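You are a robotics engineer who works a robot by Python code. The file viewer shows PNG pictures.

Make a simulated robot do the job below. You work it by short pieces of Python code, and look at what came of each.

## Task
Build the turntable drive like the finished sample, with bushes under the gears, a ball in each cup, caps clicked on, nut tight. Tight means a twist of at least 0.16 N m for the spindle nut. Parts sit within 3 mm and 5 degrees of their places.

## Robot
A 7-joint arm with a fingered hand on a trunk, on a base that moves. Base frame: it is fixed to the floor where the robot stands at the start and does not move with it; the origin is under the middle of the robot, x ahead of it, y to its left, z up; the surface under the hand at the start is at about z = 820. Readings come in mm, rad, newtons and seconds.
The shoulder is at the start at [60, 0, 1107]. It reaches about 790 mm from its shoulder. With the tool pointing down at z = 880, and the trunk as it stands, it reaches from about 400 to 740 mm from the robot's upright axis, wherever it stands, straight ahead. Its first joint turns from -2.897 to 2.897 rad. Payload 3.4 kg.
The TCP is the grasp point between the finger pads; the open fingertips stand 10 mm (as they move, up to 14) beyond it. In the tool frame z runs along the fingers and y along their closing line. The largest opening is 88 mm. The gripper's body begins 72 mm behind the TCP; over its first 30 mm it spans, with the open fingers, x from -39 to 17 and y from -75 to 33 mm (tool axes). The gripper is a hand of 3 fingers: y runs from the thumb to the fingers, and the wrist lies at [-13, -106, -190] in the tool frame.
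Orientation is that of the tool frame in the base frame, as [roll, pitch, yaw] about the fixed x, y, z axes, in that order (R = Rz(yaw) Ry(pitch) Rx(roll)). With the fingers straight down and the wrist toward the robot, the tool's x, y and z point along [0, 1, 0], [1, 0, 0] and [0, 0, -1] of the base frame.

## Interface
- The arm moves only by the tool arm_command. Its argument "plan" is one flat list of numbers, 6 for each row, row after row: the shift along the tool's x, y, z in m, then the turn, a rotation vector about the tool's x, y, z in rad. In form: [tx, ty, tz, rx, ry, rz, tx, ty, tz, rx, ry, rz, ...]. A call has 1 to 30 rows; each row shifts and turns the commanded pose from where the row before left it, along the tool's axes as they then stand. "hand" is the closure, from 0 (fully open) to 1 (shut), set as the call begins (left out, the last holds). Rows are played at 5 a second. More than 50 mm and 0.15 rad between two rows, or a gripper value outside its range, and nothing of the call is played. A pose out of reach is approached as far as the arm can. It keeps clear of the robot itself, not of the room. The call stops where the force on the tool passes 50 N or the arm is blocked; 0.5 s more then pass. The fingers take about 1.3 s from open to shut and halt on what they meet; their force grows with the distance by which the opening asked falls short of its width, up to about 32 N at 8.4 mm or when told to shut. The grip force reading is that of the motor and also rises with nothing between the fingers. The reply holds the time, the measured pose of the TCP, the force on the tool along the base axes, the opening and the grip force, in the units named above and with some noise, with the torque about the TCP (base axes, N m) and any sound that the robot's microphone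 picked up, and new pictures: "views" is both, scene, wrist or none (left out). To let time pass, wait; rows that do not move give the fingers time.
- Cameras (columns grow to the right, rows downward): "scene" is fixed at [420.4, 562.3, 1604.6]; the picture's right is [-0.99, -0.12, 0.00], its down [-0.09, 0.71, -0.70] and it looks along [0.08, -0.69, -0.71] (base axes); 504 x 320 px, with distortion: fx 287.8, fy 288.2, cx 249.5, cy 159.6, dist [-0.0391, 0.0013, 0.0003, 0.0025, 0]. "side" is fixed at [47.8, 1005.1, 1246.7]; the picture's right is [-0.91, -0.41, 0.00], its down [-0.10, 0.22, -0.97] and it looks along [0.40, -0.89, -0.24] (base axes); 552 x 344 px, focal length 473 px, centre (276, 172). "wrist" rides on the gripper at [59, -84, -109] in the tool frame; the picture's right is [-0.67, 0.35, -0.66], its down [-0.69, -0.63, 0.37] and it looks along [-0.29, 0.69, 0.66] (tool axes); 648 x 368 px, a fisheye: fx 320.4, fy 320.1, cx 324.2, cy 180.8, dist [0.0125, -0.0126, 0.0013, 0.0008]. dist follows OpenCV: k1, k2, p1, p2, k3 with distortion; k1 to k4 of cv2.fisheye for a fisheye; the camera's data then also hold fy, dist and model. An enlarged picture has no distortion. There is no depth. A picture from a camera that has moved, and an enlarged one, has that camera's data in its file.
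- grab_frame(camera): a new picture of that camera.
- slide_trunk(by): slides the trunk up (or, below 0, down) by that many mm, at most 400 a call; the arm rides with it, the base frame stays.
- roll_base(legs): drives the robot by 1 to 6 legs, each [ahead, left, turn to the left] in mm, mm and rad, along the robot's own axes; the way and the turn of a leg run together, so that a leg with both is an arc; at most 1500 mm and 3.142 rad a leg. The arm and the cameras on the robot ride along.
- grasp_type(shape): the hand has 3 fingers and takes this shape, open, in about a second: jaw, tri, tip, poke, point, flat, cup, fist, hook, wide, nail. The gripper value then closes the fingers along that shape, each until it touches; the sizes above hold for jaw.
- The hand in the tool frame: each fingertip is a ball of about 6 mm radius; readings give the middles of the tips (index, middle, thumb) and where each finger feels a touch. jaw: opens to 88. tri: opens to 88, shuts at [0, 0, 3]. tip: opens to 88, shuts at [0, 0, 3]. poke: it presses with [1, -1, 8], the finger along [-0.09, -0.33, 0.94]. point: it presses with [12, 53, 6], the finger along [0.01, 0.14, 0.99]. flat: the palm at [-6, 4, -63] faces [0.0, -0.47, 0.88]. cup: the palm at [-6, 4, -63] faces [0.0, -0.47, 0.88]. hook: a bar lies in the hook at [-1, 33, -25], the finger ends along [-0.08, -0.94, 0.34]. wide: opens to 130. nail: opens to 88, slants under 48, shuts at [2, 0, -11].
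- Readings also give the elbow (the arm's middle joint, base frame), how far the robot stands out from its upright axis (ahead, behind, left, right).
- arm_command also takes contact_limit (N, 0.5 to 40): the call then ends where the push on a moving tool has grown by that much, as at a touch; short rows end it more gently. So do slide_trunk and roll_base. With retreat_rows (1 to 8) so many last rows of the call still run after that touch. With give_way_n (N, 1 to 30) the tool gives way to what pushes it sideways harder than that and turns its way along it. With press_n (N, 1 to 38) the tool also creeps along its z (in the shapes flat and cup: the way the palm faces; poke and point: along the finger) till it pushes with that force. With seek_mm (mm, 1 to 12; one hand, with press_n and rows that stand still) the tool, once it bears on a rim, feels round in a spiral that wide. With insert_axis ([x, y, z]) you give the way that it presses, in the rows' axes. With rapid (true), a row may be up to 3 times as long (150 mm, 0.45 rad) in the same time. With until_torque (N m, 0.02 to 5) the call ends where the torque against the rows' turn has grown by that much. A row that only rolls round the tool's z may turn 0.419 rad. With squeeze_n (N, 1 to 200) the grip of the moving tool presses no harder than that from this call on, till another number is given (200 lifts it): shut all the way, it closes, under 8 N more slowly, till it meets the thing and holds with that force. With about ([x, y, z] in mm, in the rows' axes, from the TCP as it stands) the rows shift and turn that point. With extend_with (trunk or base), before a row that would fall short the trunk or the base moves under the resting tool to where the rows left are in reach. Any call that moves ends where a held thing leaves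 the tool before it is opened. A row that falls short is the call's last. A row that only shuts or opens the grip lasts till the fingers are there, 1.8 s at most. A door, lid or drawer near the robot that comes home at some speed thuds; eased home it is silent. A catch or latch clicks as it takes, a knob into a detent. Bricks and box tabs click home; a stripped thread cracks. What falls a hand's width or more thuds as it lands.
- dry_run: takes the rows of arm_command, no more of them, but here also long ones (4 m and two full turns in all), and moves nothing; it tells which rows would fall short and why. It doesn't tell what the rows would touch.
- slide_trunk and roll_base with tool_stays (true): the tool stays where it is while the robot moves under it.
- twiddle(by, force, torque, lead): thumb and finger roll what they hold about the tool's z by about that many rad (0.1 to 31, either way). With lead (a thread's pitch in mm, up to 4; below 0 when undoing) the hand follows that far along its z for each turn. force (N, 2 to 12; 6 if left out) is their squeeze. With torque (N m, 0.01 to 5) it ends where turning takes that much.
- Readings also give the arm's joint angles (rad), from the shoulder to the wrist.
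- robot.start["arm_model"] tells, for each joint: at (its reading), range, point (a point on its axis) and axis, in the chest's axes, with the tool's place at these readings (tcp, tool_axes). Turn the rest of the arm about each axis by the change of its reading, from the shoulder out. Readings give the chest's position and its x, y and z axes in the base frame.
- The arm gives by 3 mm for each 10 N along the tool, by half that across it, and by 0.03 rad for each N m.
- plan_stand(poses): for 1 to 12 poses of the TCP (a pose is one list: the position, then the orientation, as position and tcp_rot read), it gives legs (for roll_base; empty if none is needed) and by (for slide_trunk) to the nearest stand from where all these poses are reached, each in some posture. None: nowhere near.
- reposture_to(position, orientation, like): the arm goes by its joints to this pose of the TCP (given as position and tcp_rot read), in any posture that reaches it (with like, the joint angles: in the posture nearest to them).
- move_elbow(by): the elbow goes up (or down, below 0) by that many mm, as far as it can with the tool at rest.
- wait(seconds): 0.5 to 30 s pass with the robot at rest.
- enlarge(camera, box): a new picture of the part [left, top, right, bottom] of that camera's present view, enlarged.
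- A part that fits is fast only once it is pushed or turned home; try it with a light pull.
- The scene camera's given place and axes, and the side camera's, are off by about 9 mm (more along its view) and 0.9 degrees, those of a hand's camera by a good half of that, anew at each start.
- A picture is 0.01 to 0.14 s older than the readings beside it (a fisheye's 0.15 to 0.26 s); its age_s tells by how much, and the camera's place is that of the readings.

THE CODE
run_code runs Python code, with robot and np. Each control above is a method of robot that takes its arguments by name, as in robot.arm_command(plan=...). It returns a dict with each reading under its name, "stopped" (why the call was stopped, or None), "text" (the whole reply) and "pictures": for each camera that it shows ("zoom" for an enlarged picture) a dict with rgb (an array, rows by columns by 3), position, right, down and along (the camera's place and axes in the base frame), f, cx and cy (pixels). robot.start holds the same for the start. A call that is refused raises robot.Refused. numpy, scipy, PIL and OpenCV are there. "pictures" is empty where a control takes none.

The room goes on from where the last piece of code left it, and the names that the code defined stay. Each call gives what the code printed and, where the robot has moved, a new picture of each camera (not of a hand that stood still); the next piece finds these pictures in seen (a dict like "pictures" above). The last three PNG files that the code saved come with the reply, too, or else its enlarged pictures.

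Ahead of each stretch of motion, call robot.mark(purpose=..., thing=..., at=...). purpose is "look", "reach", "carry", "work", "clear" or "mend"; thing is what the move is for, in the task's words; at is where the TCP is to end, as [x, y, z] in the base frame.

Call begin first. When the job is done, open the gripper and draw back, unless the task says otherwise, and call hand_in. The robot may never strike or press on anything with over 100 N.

Request:
begin()

```text
The code runs in /workdir/runs/start0.
t: 0.0
position: [262.9, -401.3, 1100.5]
tcp_rot: [3.141, 0.0, 1.571]
wrist_force: [0.4, -0.1, -0.7]
torque: [0.05, -0.01, -0.01]
finger_gap: 87.4
grip_force: 0.1
shape: jaw
fingertips: [[4.3, 49.1, 2.0], [-8.9, 50.3, 2.7], [-0.3, -49.1, 1.1]]
joint angles: [1.426, 0.332, 0.11, 1.513, 0.637, 1.199, -1.534]
elbow: [80.2, -117.2, 1342.4]
trunk travel left (down, up): [-580.0, 10.0]
robot x, y, heading: [-2.2, 2.5, 0.001]
stands out: [327.0, 245.0, 237.0, 450.0]
chest position: [-0.9, -1.2, 1106.8]
chest axes: [[1.0, 0.0, 0.0007], [0.0, 1.0, 0.0002], [-0.0007, -0.0002, 1.0]]
at 0 s; pictures: scene, wrist, side
```

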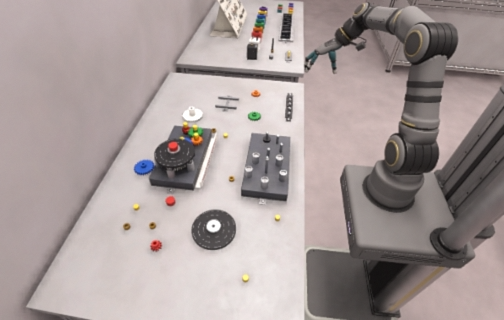

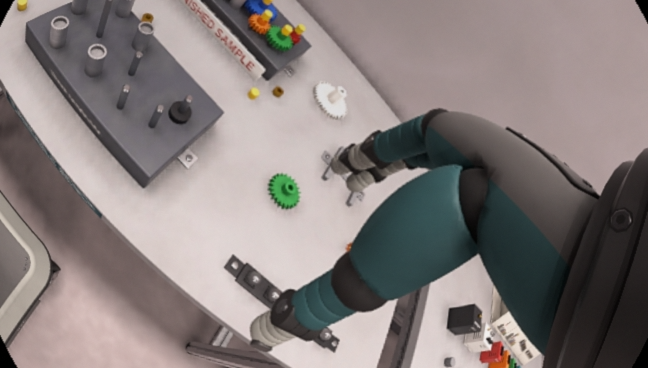

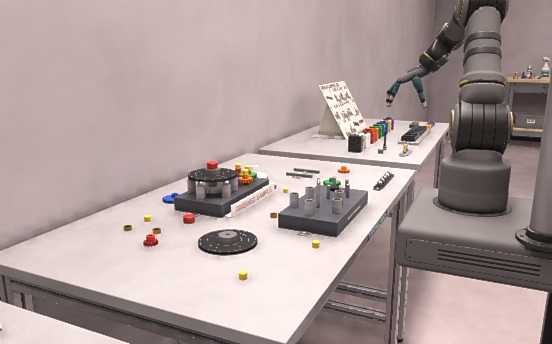

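```python
import numpy as np, cv2
from PIL import Image
print(robot.start.keys())
for k,v in robot.start['pictures'].items():
    print(k,{a:b for a,b in v.items() if a!='rgb'})
print(robot.start['arm_model'])
def save(p,name,scale=1):
    im=Image.fromarray(p['rgb'] if isinstance(p,dict) else p)
    if scale!=1: im=im.resize((int(im.width*scale),int(im.height*scale)),Image.LANCZOS)
    im.save(name)
r=robot.enlarge(camera='scene',box=[130,100,240,200]); z=r['pictures']['zoom']; print(z['rgb'].shape,{a:b for a,b in z.items() if a!='rgb'}); save(z,'a.png')
r=robot.enlarge(camera='scene',box=[205,80,315,210]); z=r['pictures']['zoom']; save(z,'b.png')
r=robot.enlarge(camera='side',box=[160,145,280,225]); z=r['pictures']['zoom']; save(z,'c.png')
```

```text
dict_keys(['stopped', 'text', 't', 'position', 'tcp_rot', 'wrist_force', 'torque', 'finger_gap', 'grip_force', 'shape', 'fingertips', 'joint angles', 'elbow', 'trunk travel left (down, up)', 'robot x, y, heading', 'stands out', 'chest position', 'chest axes', 'pictures', 'arm_model'])
scene {'position': array([ 420.4,  562.3, 1604.6]), 'right': array([-0.9928, -0.1199,  0.    ]), 'down': array([-0.0857,  0.7096, -0.6994]), 'along': array([ 0.0838, -0.6943, -0.7148]), 'f': 287.8, 'cx': 249.5, 'cy': 159.6, 'fy': 288.2, 'dist': array([-0.0391,  0.0013,  0.0003,  0.0025,  0.    ]), 'model': 'radial', 'age_s': 0.114}
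wrist {'position': array([ 179.2, -341.6, 1209.1]), 'right': array([ 0.3486, -0.6696,  0.6558]), 'down': array([-0.6298, -0.6855, -0.3651]), 'along': array([ 0.694 , -0.2858, -0.6608]), 'f': 320.4, 'cx': 324.2, 'cy': 180.8, 'fy': 320.1, 'dist': array([ 0.0125, -0.0126,  0.0013,  0.0008]), 'model': 'fisheye', 'age_s': 0.219}
side {'position': array([  47.8, 1005.1, 1246.7]), 'right': array([-0.9113, -0.4117,  0.    ]), 'down': array([-0.0978,  0.2165, -0.9714]), 'along': array([ 0.4   , -0.8852, -0.2375]), 'f': 472.6, 'cx': 276.0, 'cy': 172.0, 'age_s': 0.131}
{'at': [1.42593, 0.33214, 0.11013, 1.5139, 0.63722, 1.19817, -1.53345], 'range': [[-2.86234, 2.86234], [-1.46608, 2.05949], [-2.56563, 2.56563], [0.03491, 2.56563], [-2.86234, 2.86234], [-2.00713, 2.00713], [-3.00197, 3.00197]], 'point': [[60.7, 0.2, -153.2], [60.8, 0.2, 0.3], [64.5, -25.0, 74.2], [81.6, -115.1, 235.4], [107.3, -216.8, 241.5], [159.3, -413.5, 184.6], [201.4, -413.5, 128.6]], 'axis': [[-0.0007, -0.0002, -1.0], [0.9895, 0.1444, -0.0007], [0.0478, -0.3225, 0.9454], [0.9685, 0.2463, 0.0351], [0.2465, -0.9309, -0.2697], [0.7986, 0.0374, 0.6007], [0.6012, -0.0003, -0.7991]], 'slides': [False, False, False, False, False, False, False], 'tcp': [265.1, -400.8, -5.3], 'tool_axes': [[0.0002, 1.0, -0.0002], [1.0, -0.0002, -0.0008], [-0.0008, -0.0002, -1.0]]}
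(319, 504, 3) {'position': array([ 420.4,  562.3, 1604.6]), 'right': array([-0.9928, -0.1199,  0.    ]), 'down': array([-0.0857,  0.7096, -0.6994]), 'along': array([ 0.0838, -0.6943, -0.7148]), 'f': 910.0, 'cx': 458.2, 'cy': 190.3, 'age_s': 0.114}
at 0 s; pictures: a.png, b.png, c.png
```

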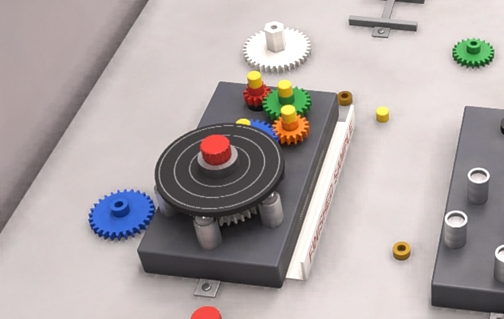

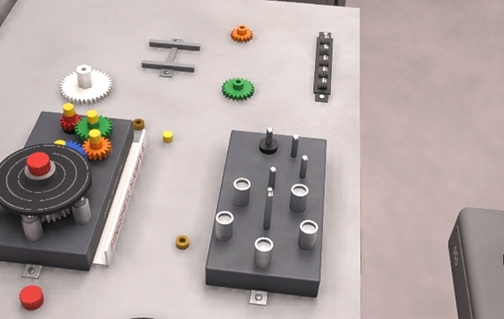

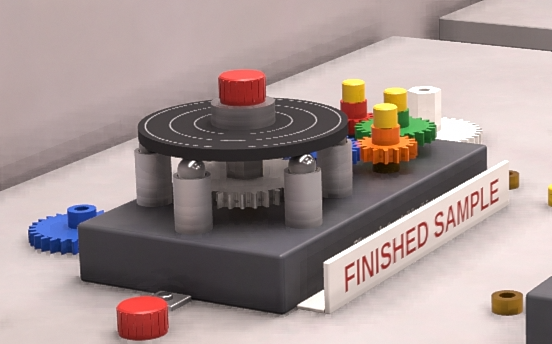

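```python
def zoom(cam,box,name=None,scale=2):
    z=robot.enlarge(camera=cam,box=list(box))['pictures']['zoom']
    if name: save(z,name,scale)
    return z
Z={}
Z['s1']=zoom('scene',[150,110,234,163],'a.png')
Z['s2']=zoom('scene',[225,125,309,205],'b.png')
Z['d1']=zoom('side',[200,150,292,207],'c.png')
```

```text
at 0 s; pictures: a.png, b.png, c.png
```

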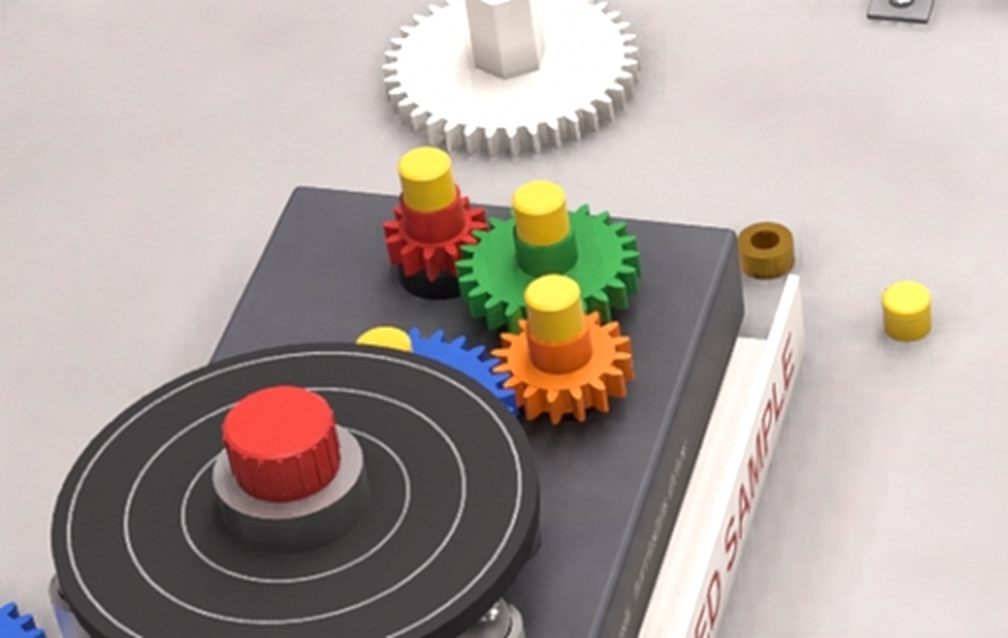

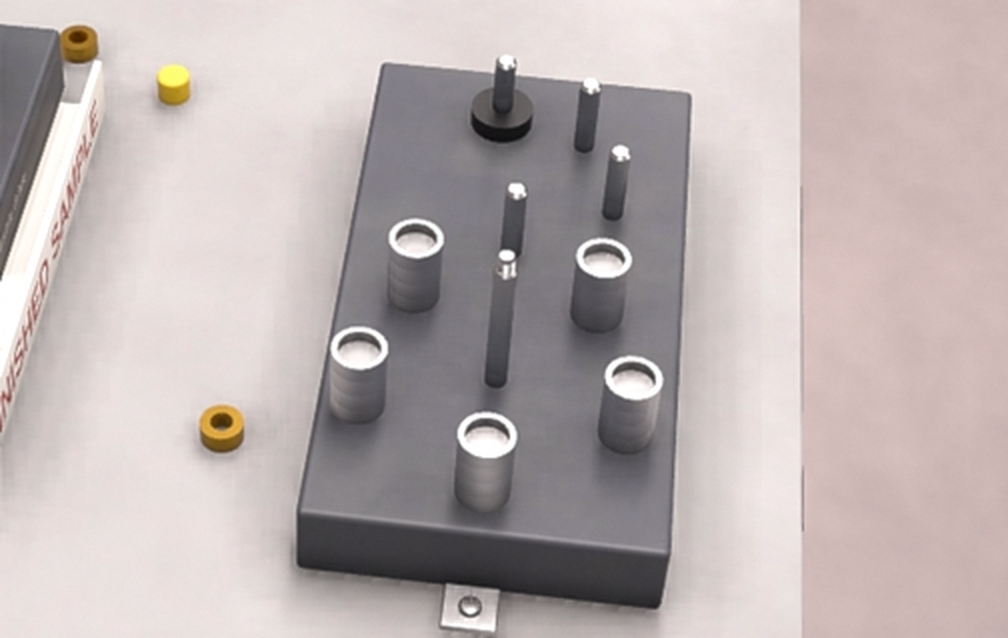

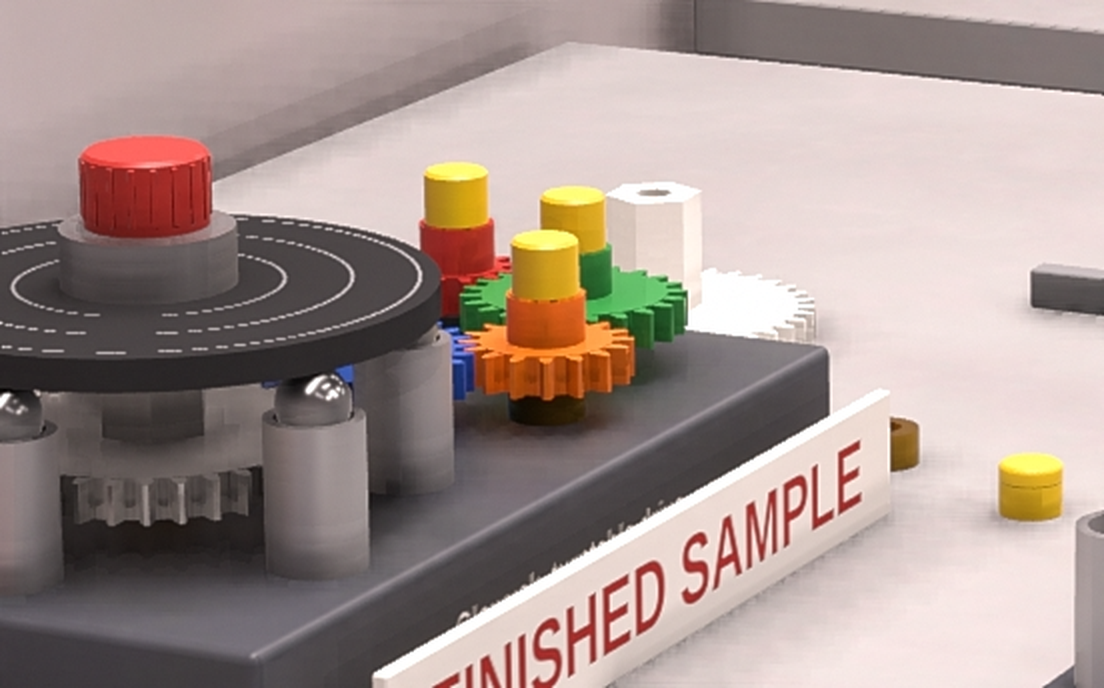

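```python
Z['d2']=zoom('side',[272,165,372,235],'a.png')
Z['s3']=zoom('scene',[110,185,250,270],'b.png')
Z['s4']=zoom('scene',[205,80,305,140],'c.png')
```

```text
at 0 s; pictures: a.png, b.png, c.png
```

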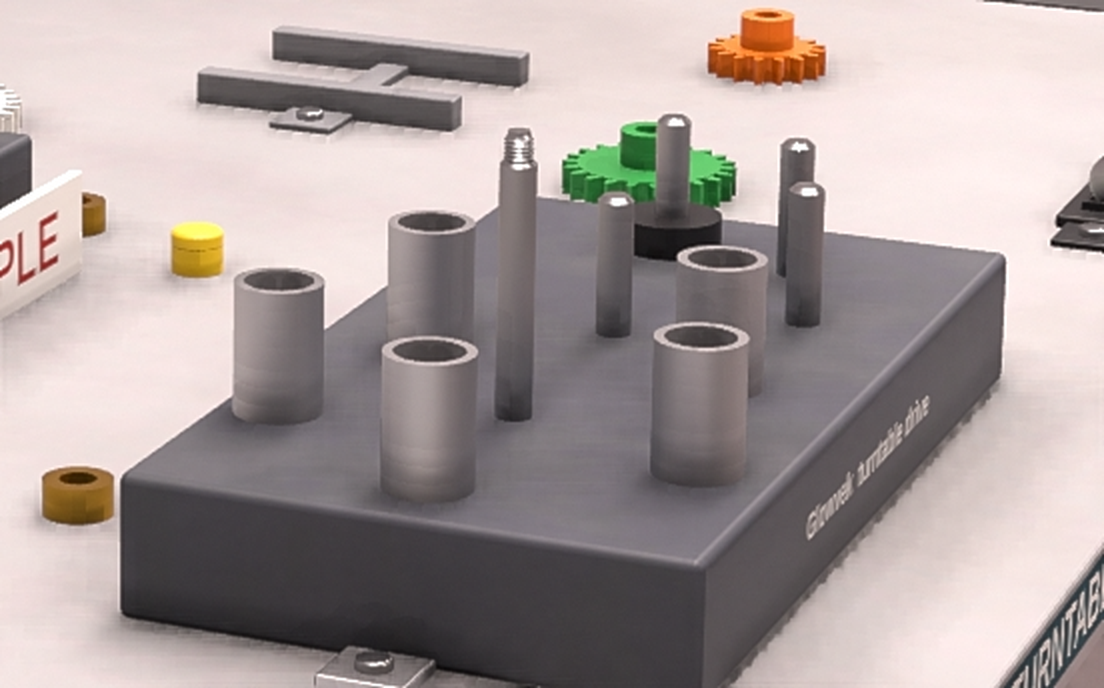

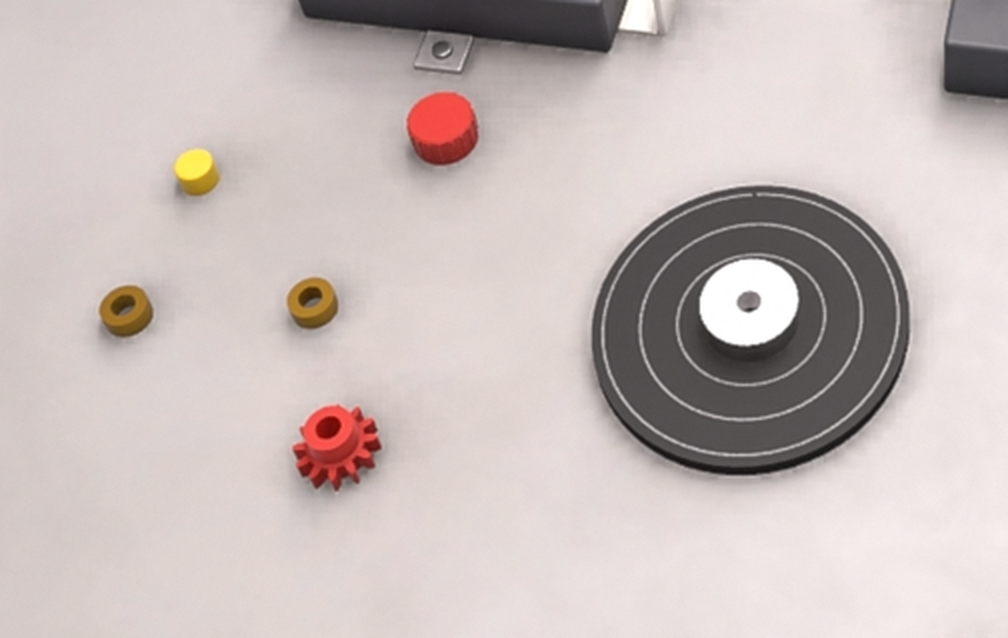

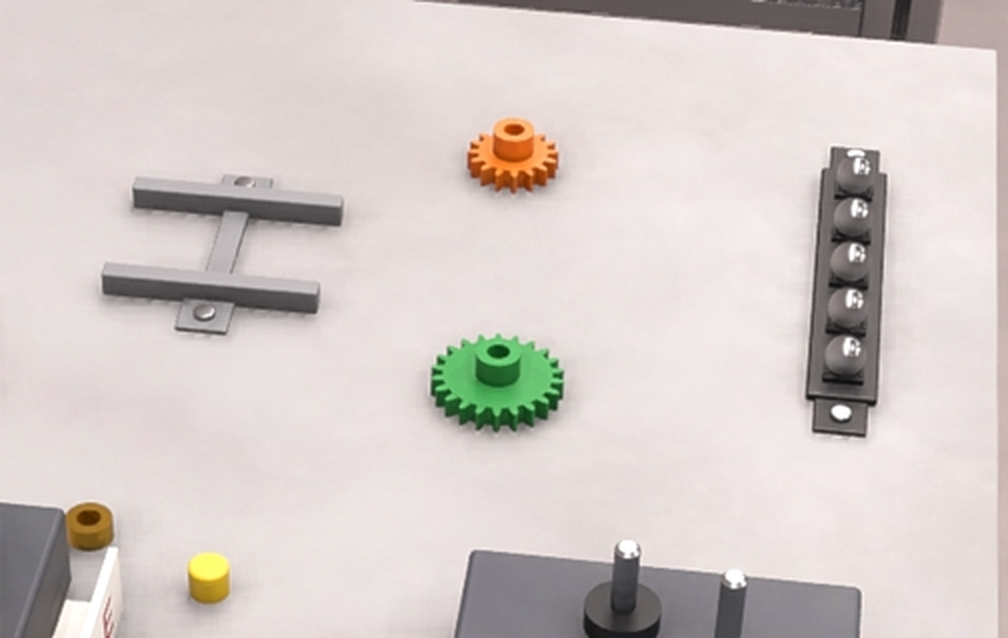

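```python
Z['d3']=zoom('side',[312,75,440,160],'a.png')
Z['d4']=zoom('side',[115,200,270,290],'b.png')
Z['w1']=zoom('wrist',[130,0,370,140],'c.png')
```

```text
at 0 s; pictures: a.png, b.png, c.png
```

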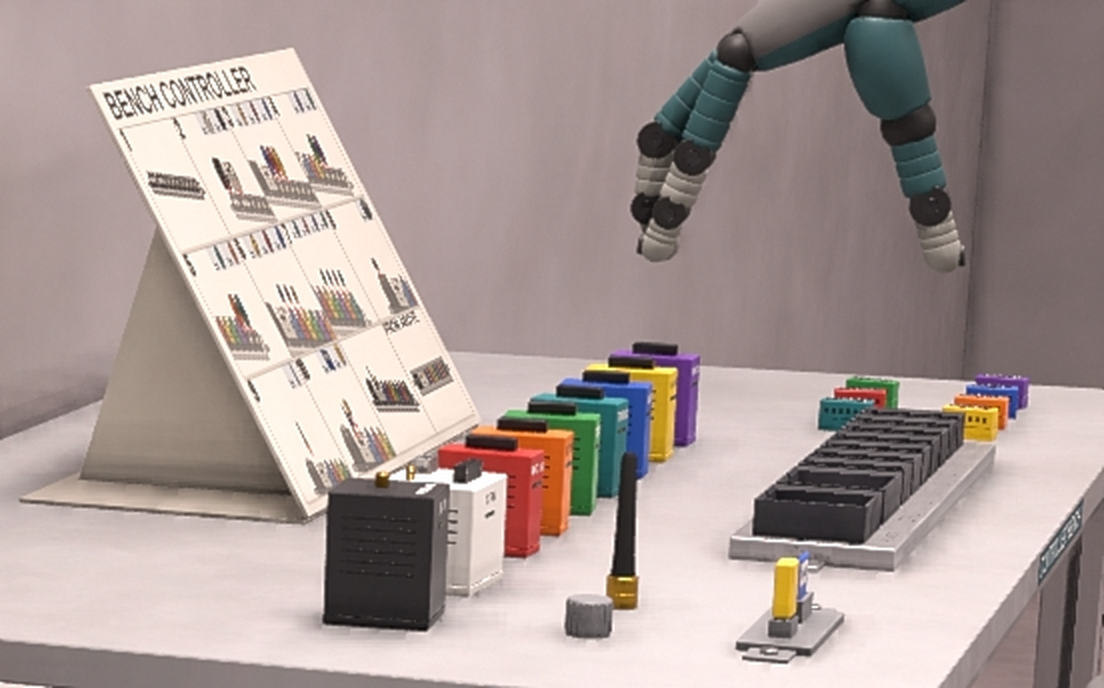

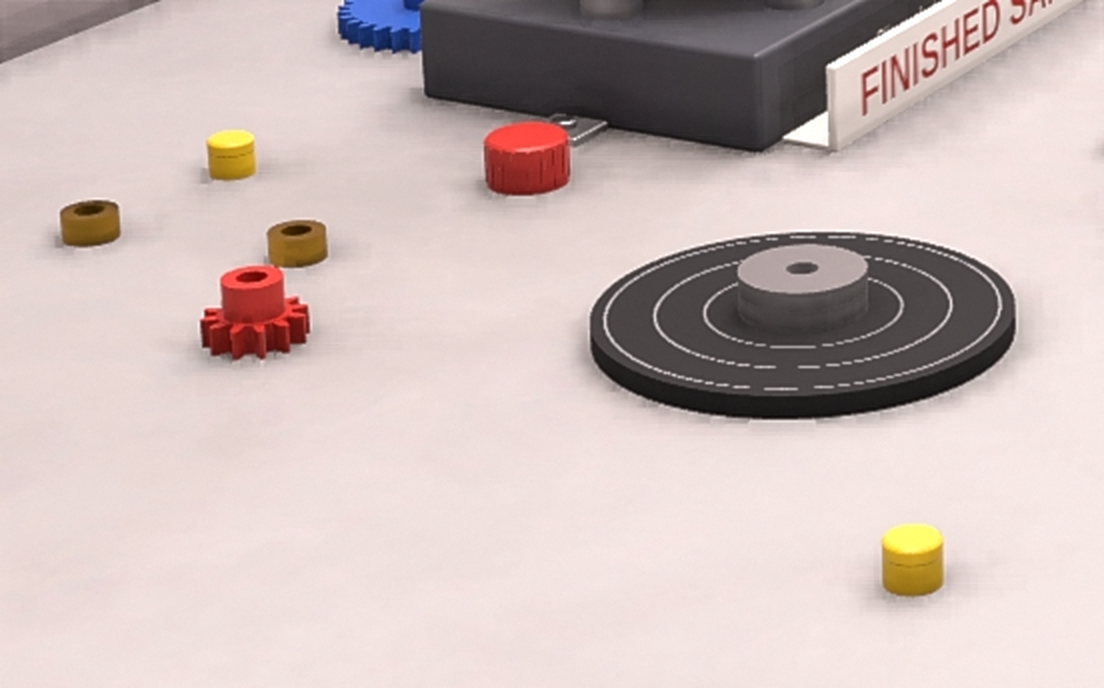

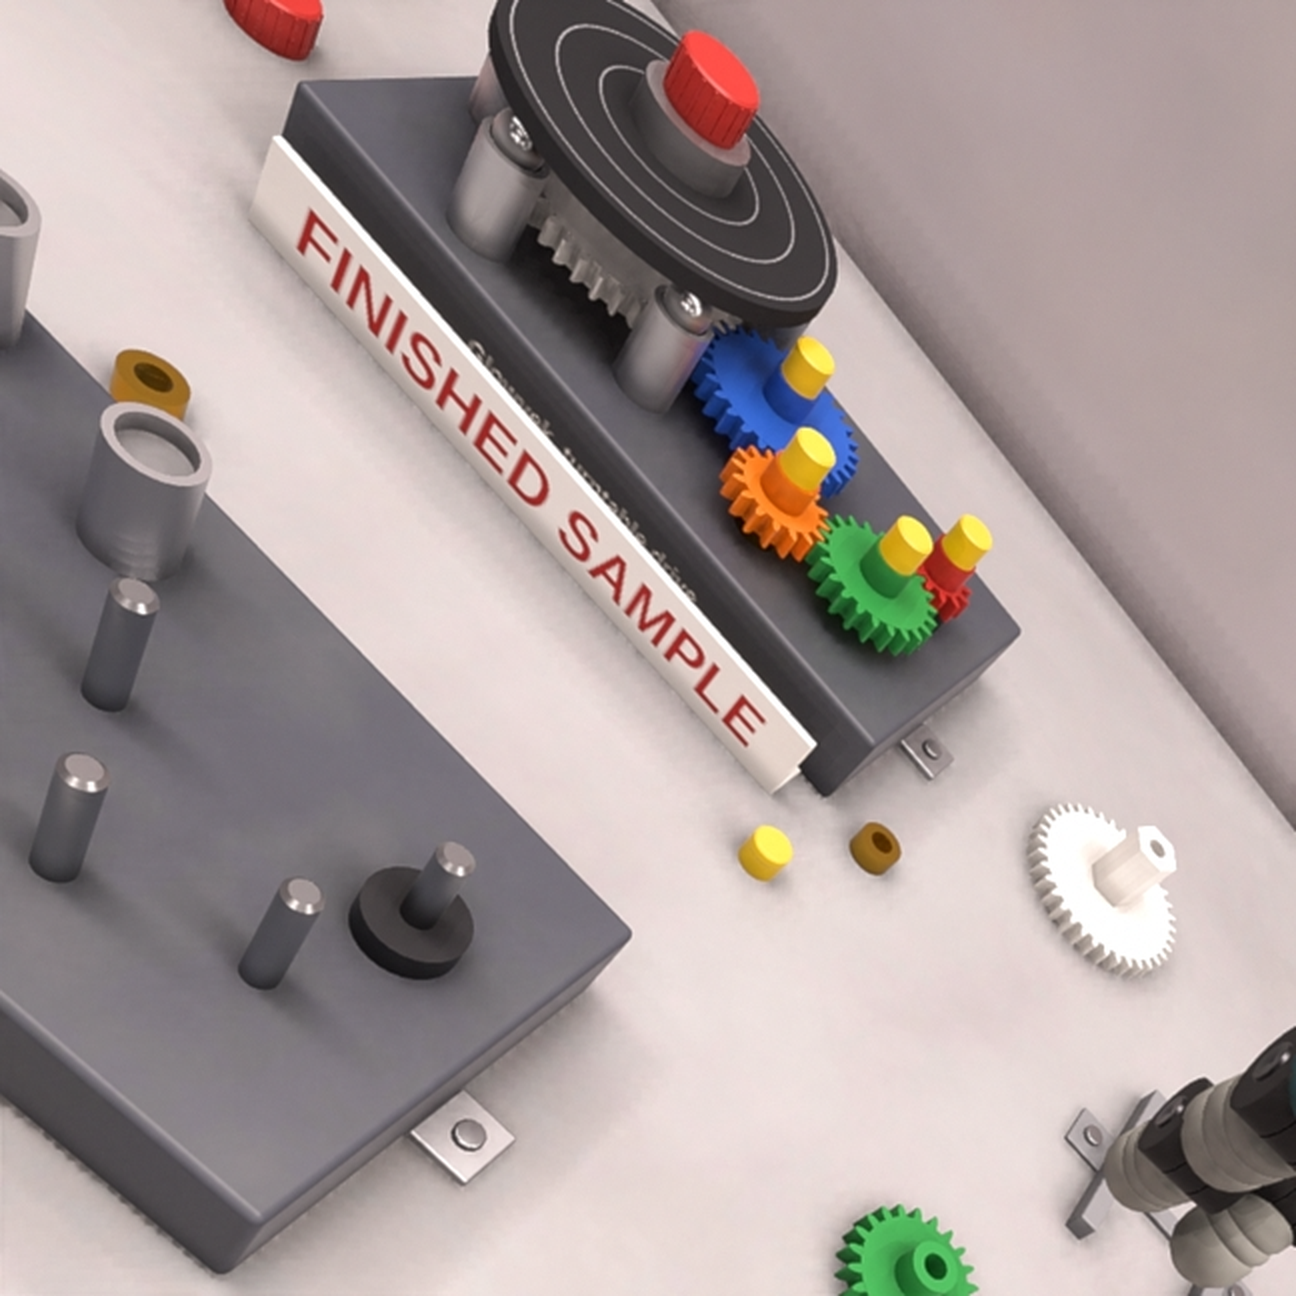

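```python
for k,z in Z.items(): print(k,z['rgb'].shape,{a:b for a,b in z.items() if a!='rgb'})
Z['w2']=zoom('wrist',[15,0,175,110],'a.png')
Z['w3']=zoom('wrist',[215,160,375,360],'b.png')
for k in ['w2','w3']: z=Z[k]; print(k,z['rgb'].shape,{a:b for a,b in z.items() if a!='rgb'})
print(robot.start['text'])
```

```text
s1 (319, 504, 3) {'position': array([ 420.4,  562.3, 1604.6]), 'right': array([-0.9928, -0.1199,  0.    ]), 'down': array([-0.0857,  0.7096, -0.6994]), 'along': array([ 0.0838, -0.6943, -0.7148]), 'f': 1709.3, 'cx': 596.0, 'cy': 297.6, 'age_s': 0.114}
s2 (319, 504, 3) {'position': array([ 420.4,  562.3, 1604.6]), 'right': array([-0.9928, -0.1199,  0.    ]), 'down': array([-0.0857,  0.7096, -0.6994]), 'along': array([ 0.0838, -0.6943, -0.7148]), 'f': 1147.2, 'cx': 182.3, 'cy': 137.8, 'age_s': 0.114}
d1 (344, 552, 3) {'position': array([  47.8, 1005.1, 1246.7]), 'right': array([-0.9113, -0.4117,  0.    ]), 'down': array([-0.0978,  0.2165, -0.9714]), 'along': array([ 0.4   , -0.8852, -0.2375]), 'f': 2835.4, 'cx': 456.0, 'cy': 133.0, 'age_s': 0.131}
d2 (344, 552, 3) {'position': array([  47.8, 1005.1, 1246.7]), 'right': array([-0.9113, -0.4117,  0.    ]), 'down': array([-0.0978,  0.2165, -0.9714]), 'along': array([ 0.4   , -0.8852, -0.2375]), 'f': 2322.3, 'cx': 49.9, 'cy': 34.4, 'age_s': 0.131}
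s3 (319, 504, 3) {'position': array([ 420.4,  562.3, 1604.6]), 'right': array([-0.9928, -0.1199,  0.    ]), 'down': array([-0.0857,  0.7096, -0.6994]), 'along': array([ 0.0838, -0.6943, -0.7148]), 'f': 1016.1, 'cx': 502.1, 'cy': -83.4, 'age_s': 0.114}
s4 (319, 504, 3) {'position': array([ 420.4,  562.3, 1604.6]), 'right': array([-0.9928, -0.1199,  0.    ]), 'down': array([-0.0857,  0.7096, -0.6994]), 'along': array([ 0.0838, -0.6943, -0.7148]), 'f': 1445.1, 'cx': 224.6, 'cy': 409.1, 'age_s': 0.114}
d3 (344, 552, 3) {'position': array([  47.8, 1005.1, 1246.7]), 'right': array([-0.9113, -0.4117,  0.    ]), 'down': array([-0.0978,  0.2165, -0.9714]), 'along': array([ 0.4   , -0.8852, -0.2375]), 'f': 1912.5, 'cx': -128.7, 'cy': 392.6, 'age_s': 0.131}
d4 (344, 552, 3) {'position': array([  47.8, 1005.1, 1246.7]), 'right': array([-0.9113, -0.4117,  0.    ]), 'down': array([-0.0978,  0.2165, -0.9714]), 'along': array([ 0.4   , -0.8852, -0.2375]), 'f': 1682.9, 'cx': 573.4, 'cy': -88.0, 'age_s': 0.131}
w1 (648, 648, 3) {'position': array([ 179.2, -341.6, 1209.1]), 'right': array([ 0.3486, -0.6696,  0.6558]), 'down': array([-0.6298, -0.6855, -0.3651]), 'along': array([ 0.694 , -0.2858, -0.6608]), 'f': 679.1, 'cx': 538.4, 'cy': 618.5, 'age_s': 0.219}
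w2 (648, 648, 3) {'position': array([ 179.2, -341.6, 1209.1]), 'right': array([ 0.3486, -0.6696,  0.6558]), 'down': array([-0.6298, -0.6855, -0.3651]), 'along': array([ 0.694 , -0.2858, -0.6608]), 'f': 513.4, 'cx': 909.8, 'cy': 652.3, 'age_s': 0.219}
w3 (648, 648, 3) {'position': array([ 179.2, -341.6, 1209.1]), 'right': array([ 0.3486, -0.6696,  0.6558]), 'down': array([-0.6298, -0.6855, -0.3651]), 'along': array([ 0.694 , -0.2858, -0.6608]), 'f': 898.6, 'cx': 422.4, 'cy': 60.5, 'age_s': 0.219}
t: 0.0
position: [262.9, -401.3, 1100.5]
tcp_rot: [3.141, 0.0, 1.571]
wrist_force: [0.4, -0.1, -0.7]
torque: [0.05, -0.01, -0.01]
finger_gap: 87.4
grip_force: 0.1
shape: jaw
fingertips: [[4.3, 49.1, 2.0], [-8.9, 50.3, 2.7], [-0.3, -49.1, 1.1]]
joint angles: [1.426, 0.332, 0.11, 1.513, 0.637, 1.199, -1.534]
elbow: [80.2, -117.2, 1342.4]
trunk travel left (down, up): [-580.0, 10.0]
robot x, y, heading: [-2.2, 2.5, 0.001]
stands out: [327.0, 245.0, 237.0, 450.0]
chest position: [-0.9, -1.2, 1106.8]
chest axes: [[1.0, 0.0, 0.0007], [0.0, 1.0, 0.0002], [-0.0007, -0.0002, 1.0]]
at 0 s; pictures: a.png, b.png
```

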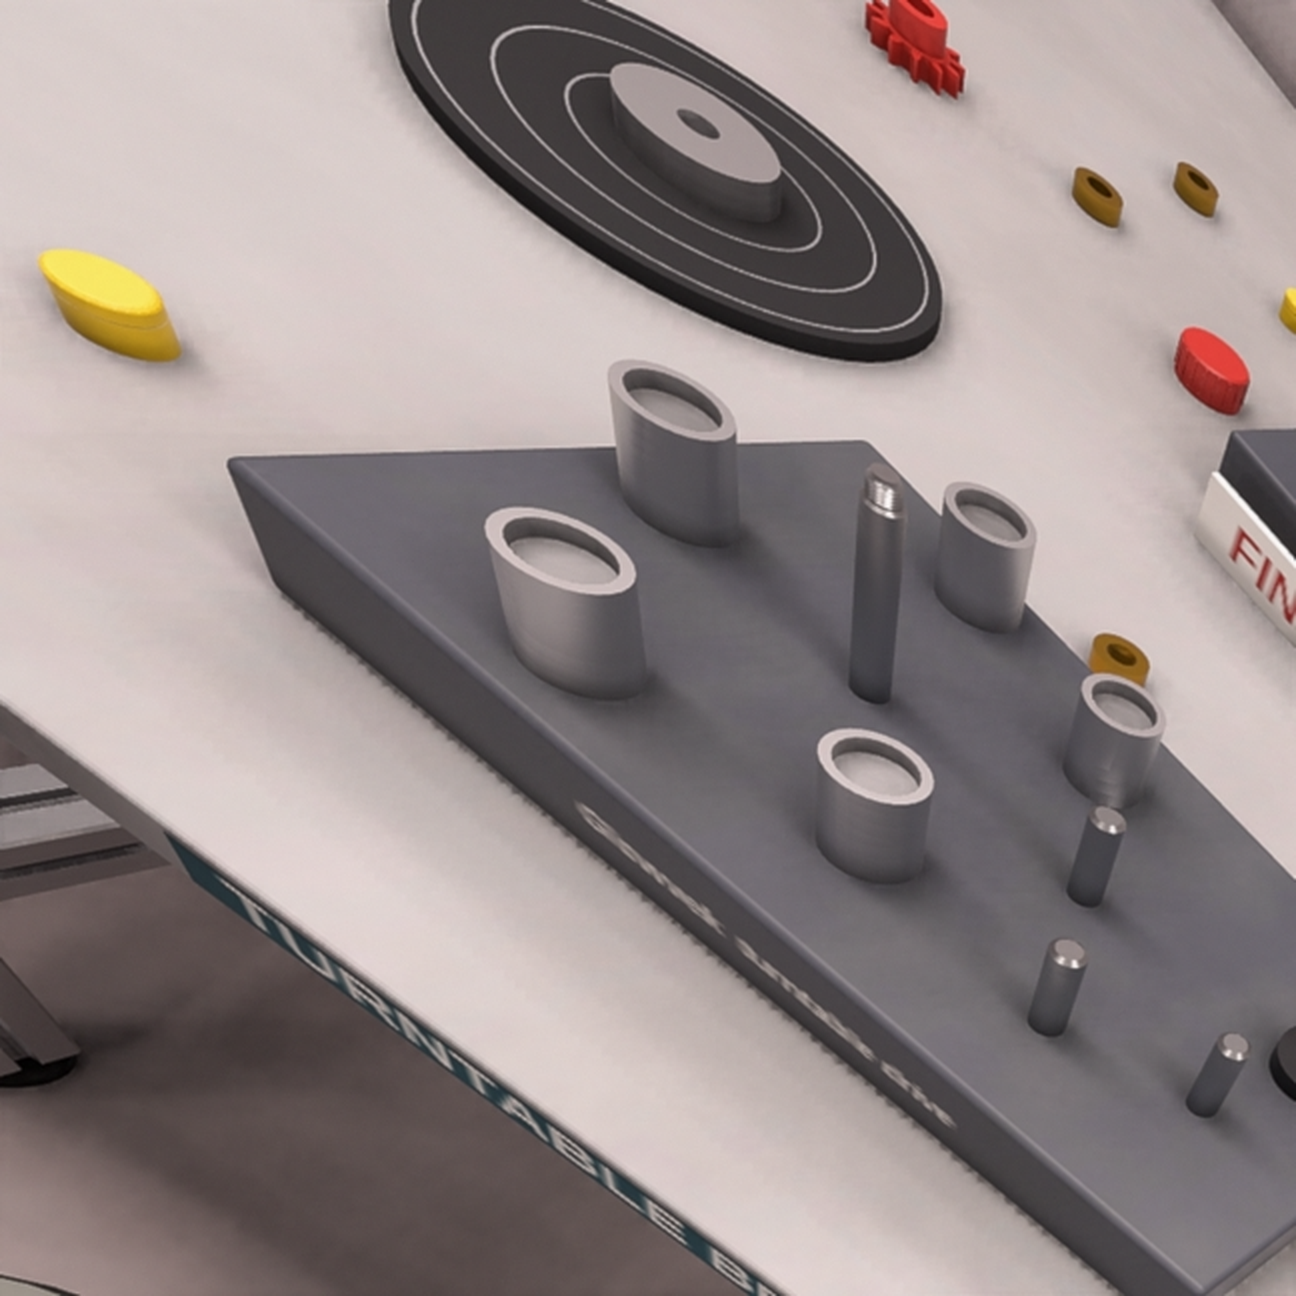

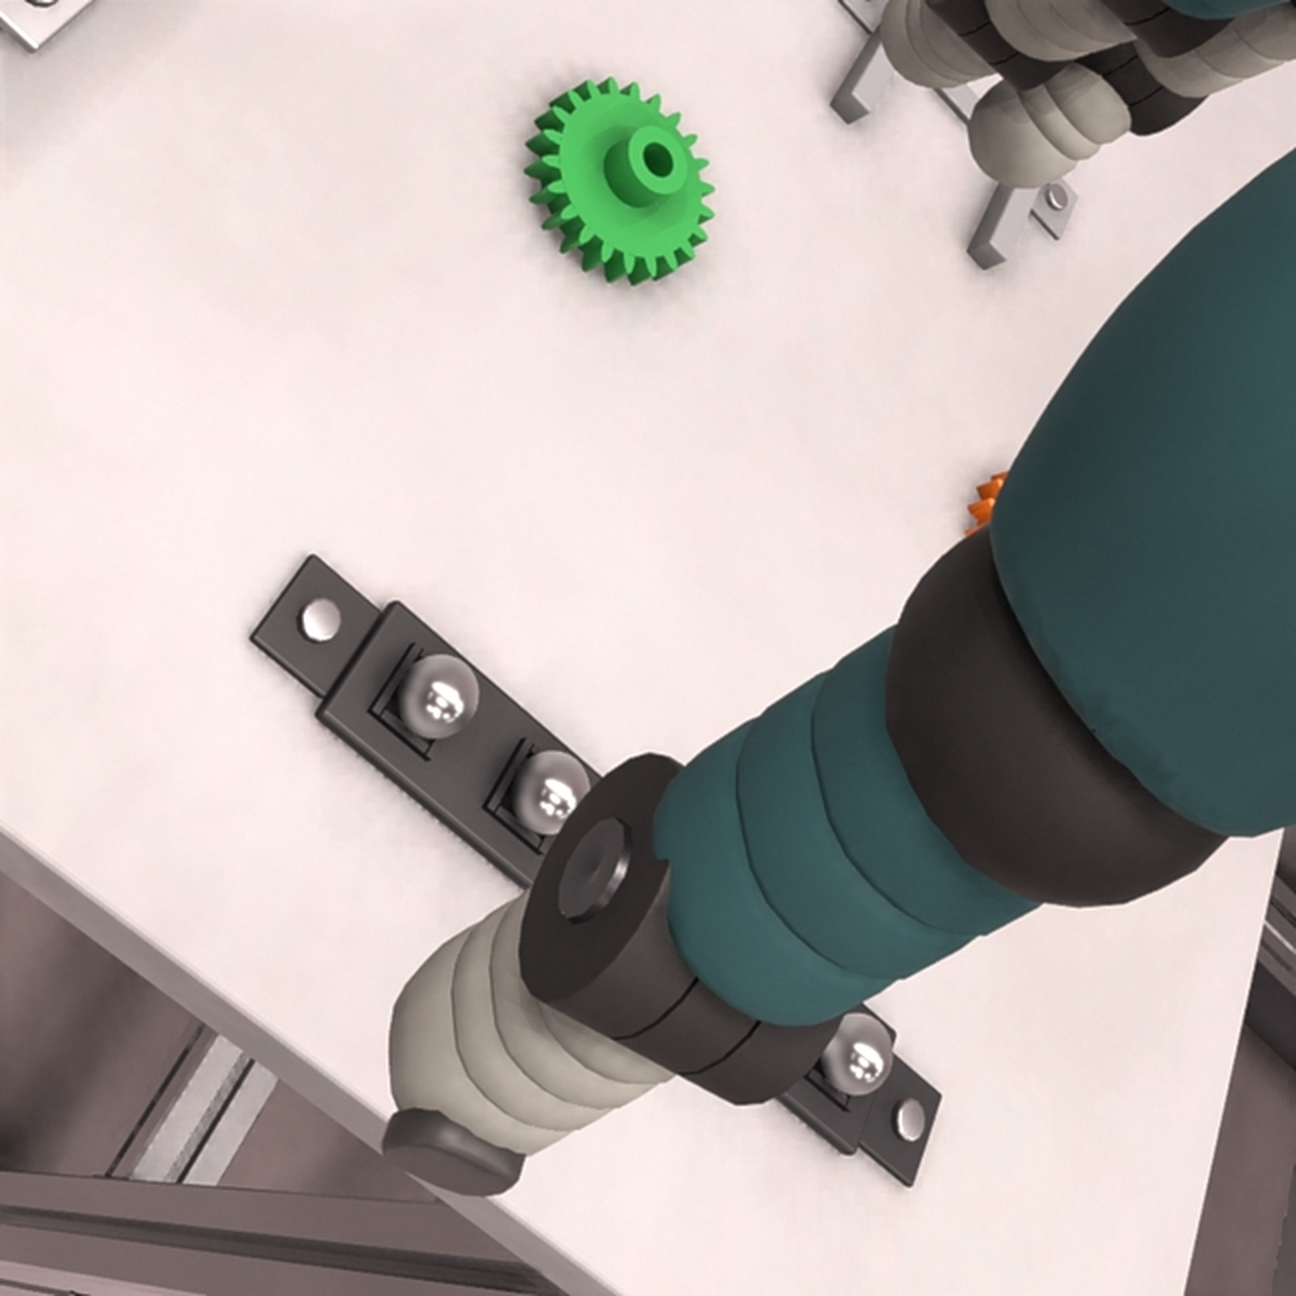

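```python
from scipy.optimize import least_squares
from scipy.spatial.transform import Rotation as Rot
np.set_printoptions(precision=2,suppress=True,linewidth=160)
def camR(z):
    R=np.array([z['right'],z['down'],z['along']]).T
    U,_,Vt=np.linalg.svd(R); return U@Vt
obs={
's2':dict(pinM=(506,62),pinG=(590,86),pinO=(620,153),pinB=(516,190),spin=(507,257),c1=(416,238),c2=(603,258),c3=(359,347),c4=(633,377),c5=(486,434),bushA=(222,421),capA=(174,77),bushB=(79,37),scr1=(470,604)),
'd2':dict(pinM=(673,118),pinG=(798,142),pinO=(806,186),pinB=(616,196),spin=(518,131),c1=(432,222),c2=(722,258),c3=(279,280),c4=(701,335),c5=(430,350),bushA=(78,478),capA=(197,233),orange=(768,15),green=(647,130),scr1=(374,660),scrH=(310,113)),
'w1':dict(pinM=(455,857),pinG=(302,894),pinO=(85,772),pinB=(135,595),c1=(155,443),bushA=(153,375),capA=(769,845),bushB=(879,840),white=(1157,848),green=(935,1266),scrH=(1093,1135),Snut=(720,70),ScapB=(815,357),ScapO=(814,449),ScapG=(911,537),ScapM=(971,534)),
'w2':dict(spin=(880,476),c5=(673,400),c4=(561,549),c3=(989,514),c2=(876,766),c1=(1123,705),pinB=(1108,820),pinO=(1068,952),pinG=(1234,1046),capD=(101,284),platter=(698,123),bushC=(1098,187),bushD=(1196,181),nut=(1213,358),bushA=(1121,654)),
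'w3':dict(green=(657,159),ball1=(439,697),ball2=(552,792),ball5=(853,1053),scrB1=(320,620),scrH2=(1057,197)),
's4':dict(green=(498,351),orange=(513,129),ball1=(845,356),ball2=(847,308),ball3=(850,262),ball4=(852,217),ball5=(855,174),scrB1=(841,412),scrH=(204,312),scrH2=(245,181),bushB=(89,517),capA=(209,567),pinM=(628,548),pinG=(734,578)),
's3':dict(nut=(442,119),capB=(194,164),bushD=(123,304),bushC=(311,295),red=(328,427),platter=(749,301)),
'd4':dict(nut=(527,137),capB=(231,139),bushD=(89,209),bushC=(297,230),red=(252,276),platter=(802,268),capD=(912,538)),
's1':dict(Snut=(278,422),ScapM=(425,165),ScapG=(539,198),ScapO=(552,293),bushB=(766,239),capA=(907,299)),
'd1':dict(Snut=(145,152),ScapM=(456,172),ScapG=(573,196),ScapO=(545,241),white=(654,192),capA=(1031,465)),
}
camof=lambda k:{'s':0,'d':1,'w':2}[k[0]]
def ray(z,uv,s=2):
    u=(uv[0]+.5)/s-.5; v=(uv[1]+.5)/s-.5
    u=uv[0]/s; v=uv[1]/s
    d=camR(z)@np.array([(u-z['cx'])/z['f'],(v-z['cy'])/z['f'],1]); return d/np.linalg.norm(d)
names=sorted({n for o in obs.values() for n in o if len({camof(k) for k in obs if n in obs[k]})>1})
def tri(n):
    A=np.zeros((3,3));b=np.zeros(3)
    for k,o in obs.items():
        if n in o:
            d=ray(Z[k],o[n]);M=np.eye(3)-np.outer(d,d);A+=M;b+=M@Z[k]['position']
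    return np.linalg.solve(A,b)
X0=np.array([tri(n) for n in names])
def res(x):
    c=x[:18].reshape(3,6);X=x[18:].reshape(-1,3);r=[]
    for k,o in obs.items():
        z=Z[k];i=camof(k);R=Rot.from_rotvec(c[i,3:]).as_matrix()@camR(z);p=z['position']+c[i,:3]
        for n,uv in o.items():
            if n in names:
                q=R.T@(X[names.index(n)]-p)
                r+=[(2*(z['f']*q[0]/q[2]+z['cx'])-uv[0])/1.5,(2*(z['f']*q[1]/q[2]+z['cy'])-uv[1])/1.5]
    for i,s in enumerate([1,1,.55]):
        r+=list(c[i,:3]/(6*s))+list(c[i,3:]/(0.01*s))
    for grp in (['c1','c2','c3','c4','c5'],['pinM','pinG','pinO','pinB'],['bushA','bushB','bushC','bushD'],['capA','capB','capD']):
        zz=np.array([X[names.index(n),2] for n in grp]); r+=list((zz-zz.mean())/0.5)
    return np.array(r)
s=least_squares(res,np.r_[np.zeros(18),X0.ravel()],loss='soft_l1')
C0=s.x[:18].reshape(3,6);print(C0[:,:3],np.degrees(C0[:,3:]),np.sqrt(np.mean(s.fun**2)))
P0=dict(zip(names,s.x[18:].reshape(-1,3)))
for n in names: print(n,P0[n])
```

```text
[[-0.26  0.72  5.86]
 [-0.54 -4.09  7.11]
 [ 0.24  0.83 -4.47]] [[ 0.59  1.25 -0.46]
 [ 0.86  0.46 -0.13]
 [-0.43  0.46  0.07]] 16.03522842161996
ScapG [ 709.74 -261.09  898.68]
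ScapM [ 750.39 -272.65  898.35]
ScapO [ 694.47 -216.37  898.98]
Snut [ 741.12 -105.51  941.74]
ball1 [ 345.52 -488.16  825.9 ]
ball2 [ 345.24 -524.85  825.36]
ball5 [ 342.77 -633.27  824.48]
bushA [541.3  -85.17 825.7 ]
bushB [ 655.85 -335.63  824.92]
bushC [756.12 133.35 825.5 ]
bushD [834.86 147.03 825.2 ]
c1 [ 462.47 -145.62  891.81]
c2 [ 379.9  -143.89  892.11]
c3 [479.93 -77.6  892.17]
c4 [364.68 -75.09 892.89]
c5 [423.11 -36.9  892.58]
capA [ 601.12 -309.41  826.2 ]
capB [838.    67.52 815.84]
capD [477.33 208.79 801.95]
green [ 498.55 -458.22  834.6 ]
nut [725.96  38.85 831.69]
orange [ 508.3  -635.21  833.29]
pinB [ 420.85 -179.25  894.54]
pinG [ 390.68 -254.79  894.22]
pinM [ 431.53 -266.42  894.14]
pinO [ 375.44 -209.87  894.5 ]
platter [564.72 119.89 838.88]
red [722.83 197.87 838.2 ]
scr1 [423.51  -2.99 822.3 ]
scrB1 [ 345.38 -456.98  818.36]
scrH [ 635.01 -492.17  816.85]
scrH2 [ 633.04 -596.76  817.27]
spin [421.94 -98.57 933.38]
white [ 771.02 -428.24  855.98]
at 0 s; pictures: none, as the robot has not moved
```

```python
obs['w2']['capC']=obs['w2'].pop('capD')
Z['s5']=zoom('scene',[215,195,315,295],'a.png')
Z['d5']=zoom('side',[225,215,335,290],'b.png')
Z['s6']=zoom('scene',[115,135,195,195],'c.png')
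names=sorted({n for o in obs.values() for n in o if len({camof(k) for k in obs if n in obs[k]})>1})
def res(x,verbose=False):
    c=x[:18].reshape(3,6);X=x[18:].reshape(-1,3);r=[]
    for k,o in obs.items():
        z=Z[k];i=camof(k);R=Rot.from_rotvec(c[i,3:]).as_matrix()@camR(z);p=z['position']+c[i,:3]
        for n,uv in o.items():
            if n in names:
                q=R.T@(X[names.index(n)]-p)
                r+=[(2*(z['f']*q[0]/q[2]+z['cx'])-uv[0])/1.5,(2*(z['f']*q[1]/q[2]+z['cy'])-uv[1])/1.5]
                if verbose and np.hypot(*r[-2:])>1.5: print(k,n,np.array(r[-2:])*1.5)
    for i,s in enumerate([1,1,.55]):
        r+=list(c[i,:3]/(6*s))+list(c[i,3:]/(0.01*s))
    for grp in (['c1','c2','c3','c4','c5'],['pinM','pinG','pinO','pinB'],['bushA','bushB','bushC','bushD']):
        zz=np.array([X[names.index(n),2] for n in grp]); r+=list((zz-zz.mean())/0.5)
    return np.array(r)
def ba():
    global C0,P0
    X0=np.array([tri(n) for n in names])
    s=least_squares(res,np.r_[np.zeros(18),X0.ravel()],loss='soft_l1')
    C0=s.x[:18].reshape(3,6);print(C0[:,:3],np.degrees(C0[:,3:]),np.sqrt(np.mean(s.fun**2)))
    res(s.x,True)
    P0=dict(zip(names,s.x[18:].reshape(-1,3)))
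    for n in names: print(n,P0[n])
ba()
```

```text
[[-2.    2.73  5.82]
 [ 0.09 -2.96  1.7 ]
 [ 0.55  0.05 -2.08]] [[ 0.3   0.84 -0.49]
 [ 0.57  0.02 -0.17]
 [-0.76  0.04  0.04]] 0.44123964702785157
ScapG [ 712.93 -263.78  904.27]
ScapM [ 753.62 -275.36  904.31]
ScapO [ 697.69 -219.02  904.21]
Snut [ 744.14 -107.84  946.79]
ball1 [ 348.78 -491.4   829.87]
ball2 [ 348.49 -528.15  829.52]
ball5 [ 345.99 -636.77  829.18]
bushA [544.92 -88.03 829.27]
bushB [ 659.79 -339.36  829.56]
bushC [760.19 130.63 829.38]
bushD [839.1  144.26 829.37]
c1 [ 465.56 -148.11  894.74]
c2 [ 382.86 -146.38  894.59]
c3 [483.06 -80.06 894.91]
c4 [367.64 -77.52 894.96]
c5 [426.17 -39.31 894.88]
capA [ 604.64 -312.34  831.31]
capB [835.06  72.64 832.63]
green [ 501.94 -461.45  839.54]
nut [729.91  36.09 835.65]
orange [ 511.55 -638.78  839.13]
pinB [ 423.79 -181.78  897.54]
pinG [ 393.57 -257.38  897.35]
pinM [ 434.5  -269.07  897.53]
pinO [ 378.29 -212.43  897.43]
platter [568.51 117.3  841.23]
red [726.7  195.52 841.6 ]
scr1 [427.15  -5.66 824.31]
scrB1 [ 348.7  -460.22  822.15]
scrH [ 638.62 -495.56  822.97]
scrH2 [ 636.65 -600.31  823.95]
spin [ 424.66 -100.81  935.97]
white [ 774.49 -431.42  862.88]
at 0 s; pictures: a.png, b.png, c.png
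```

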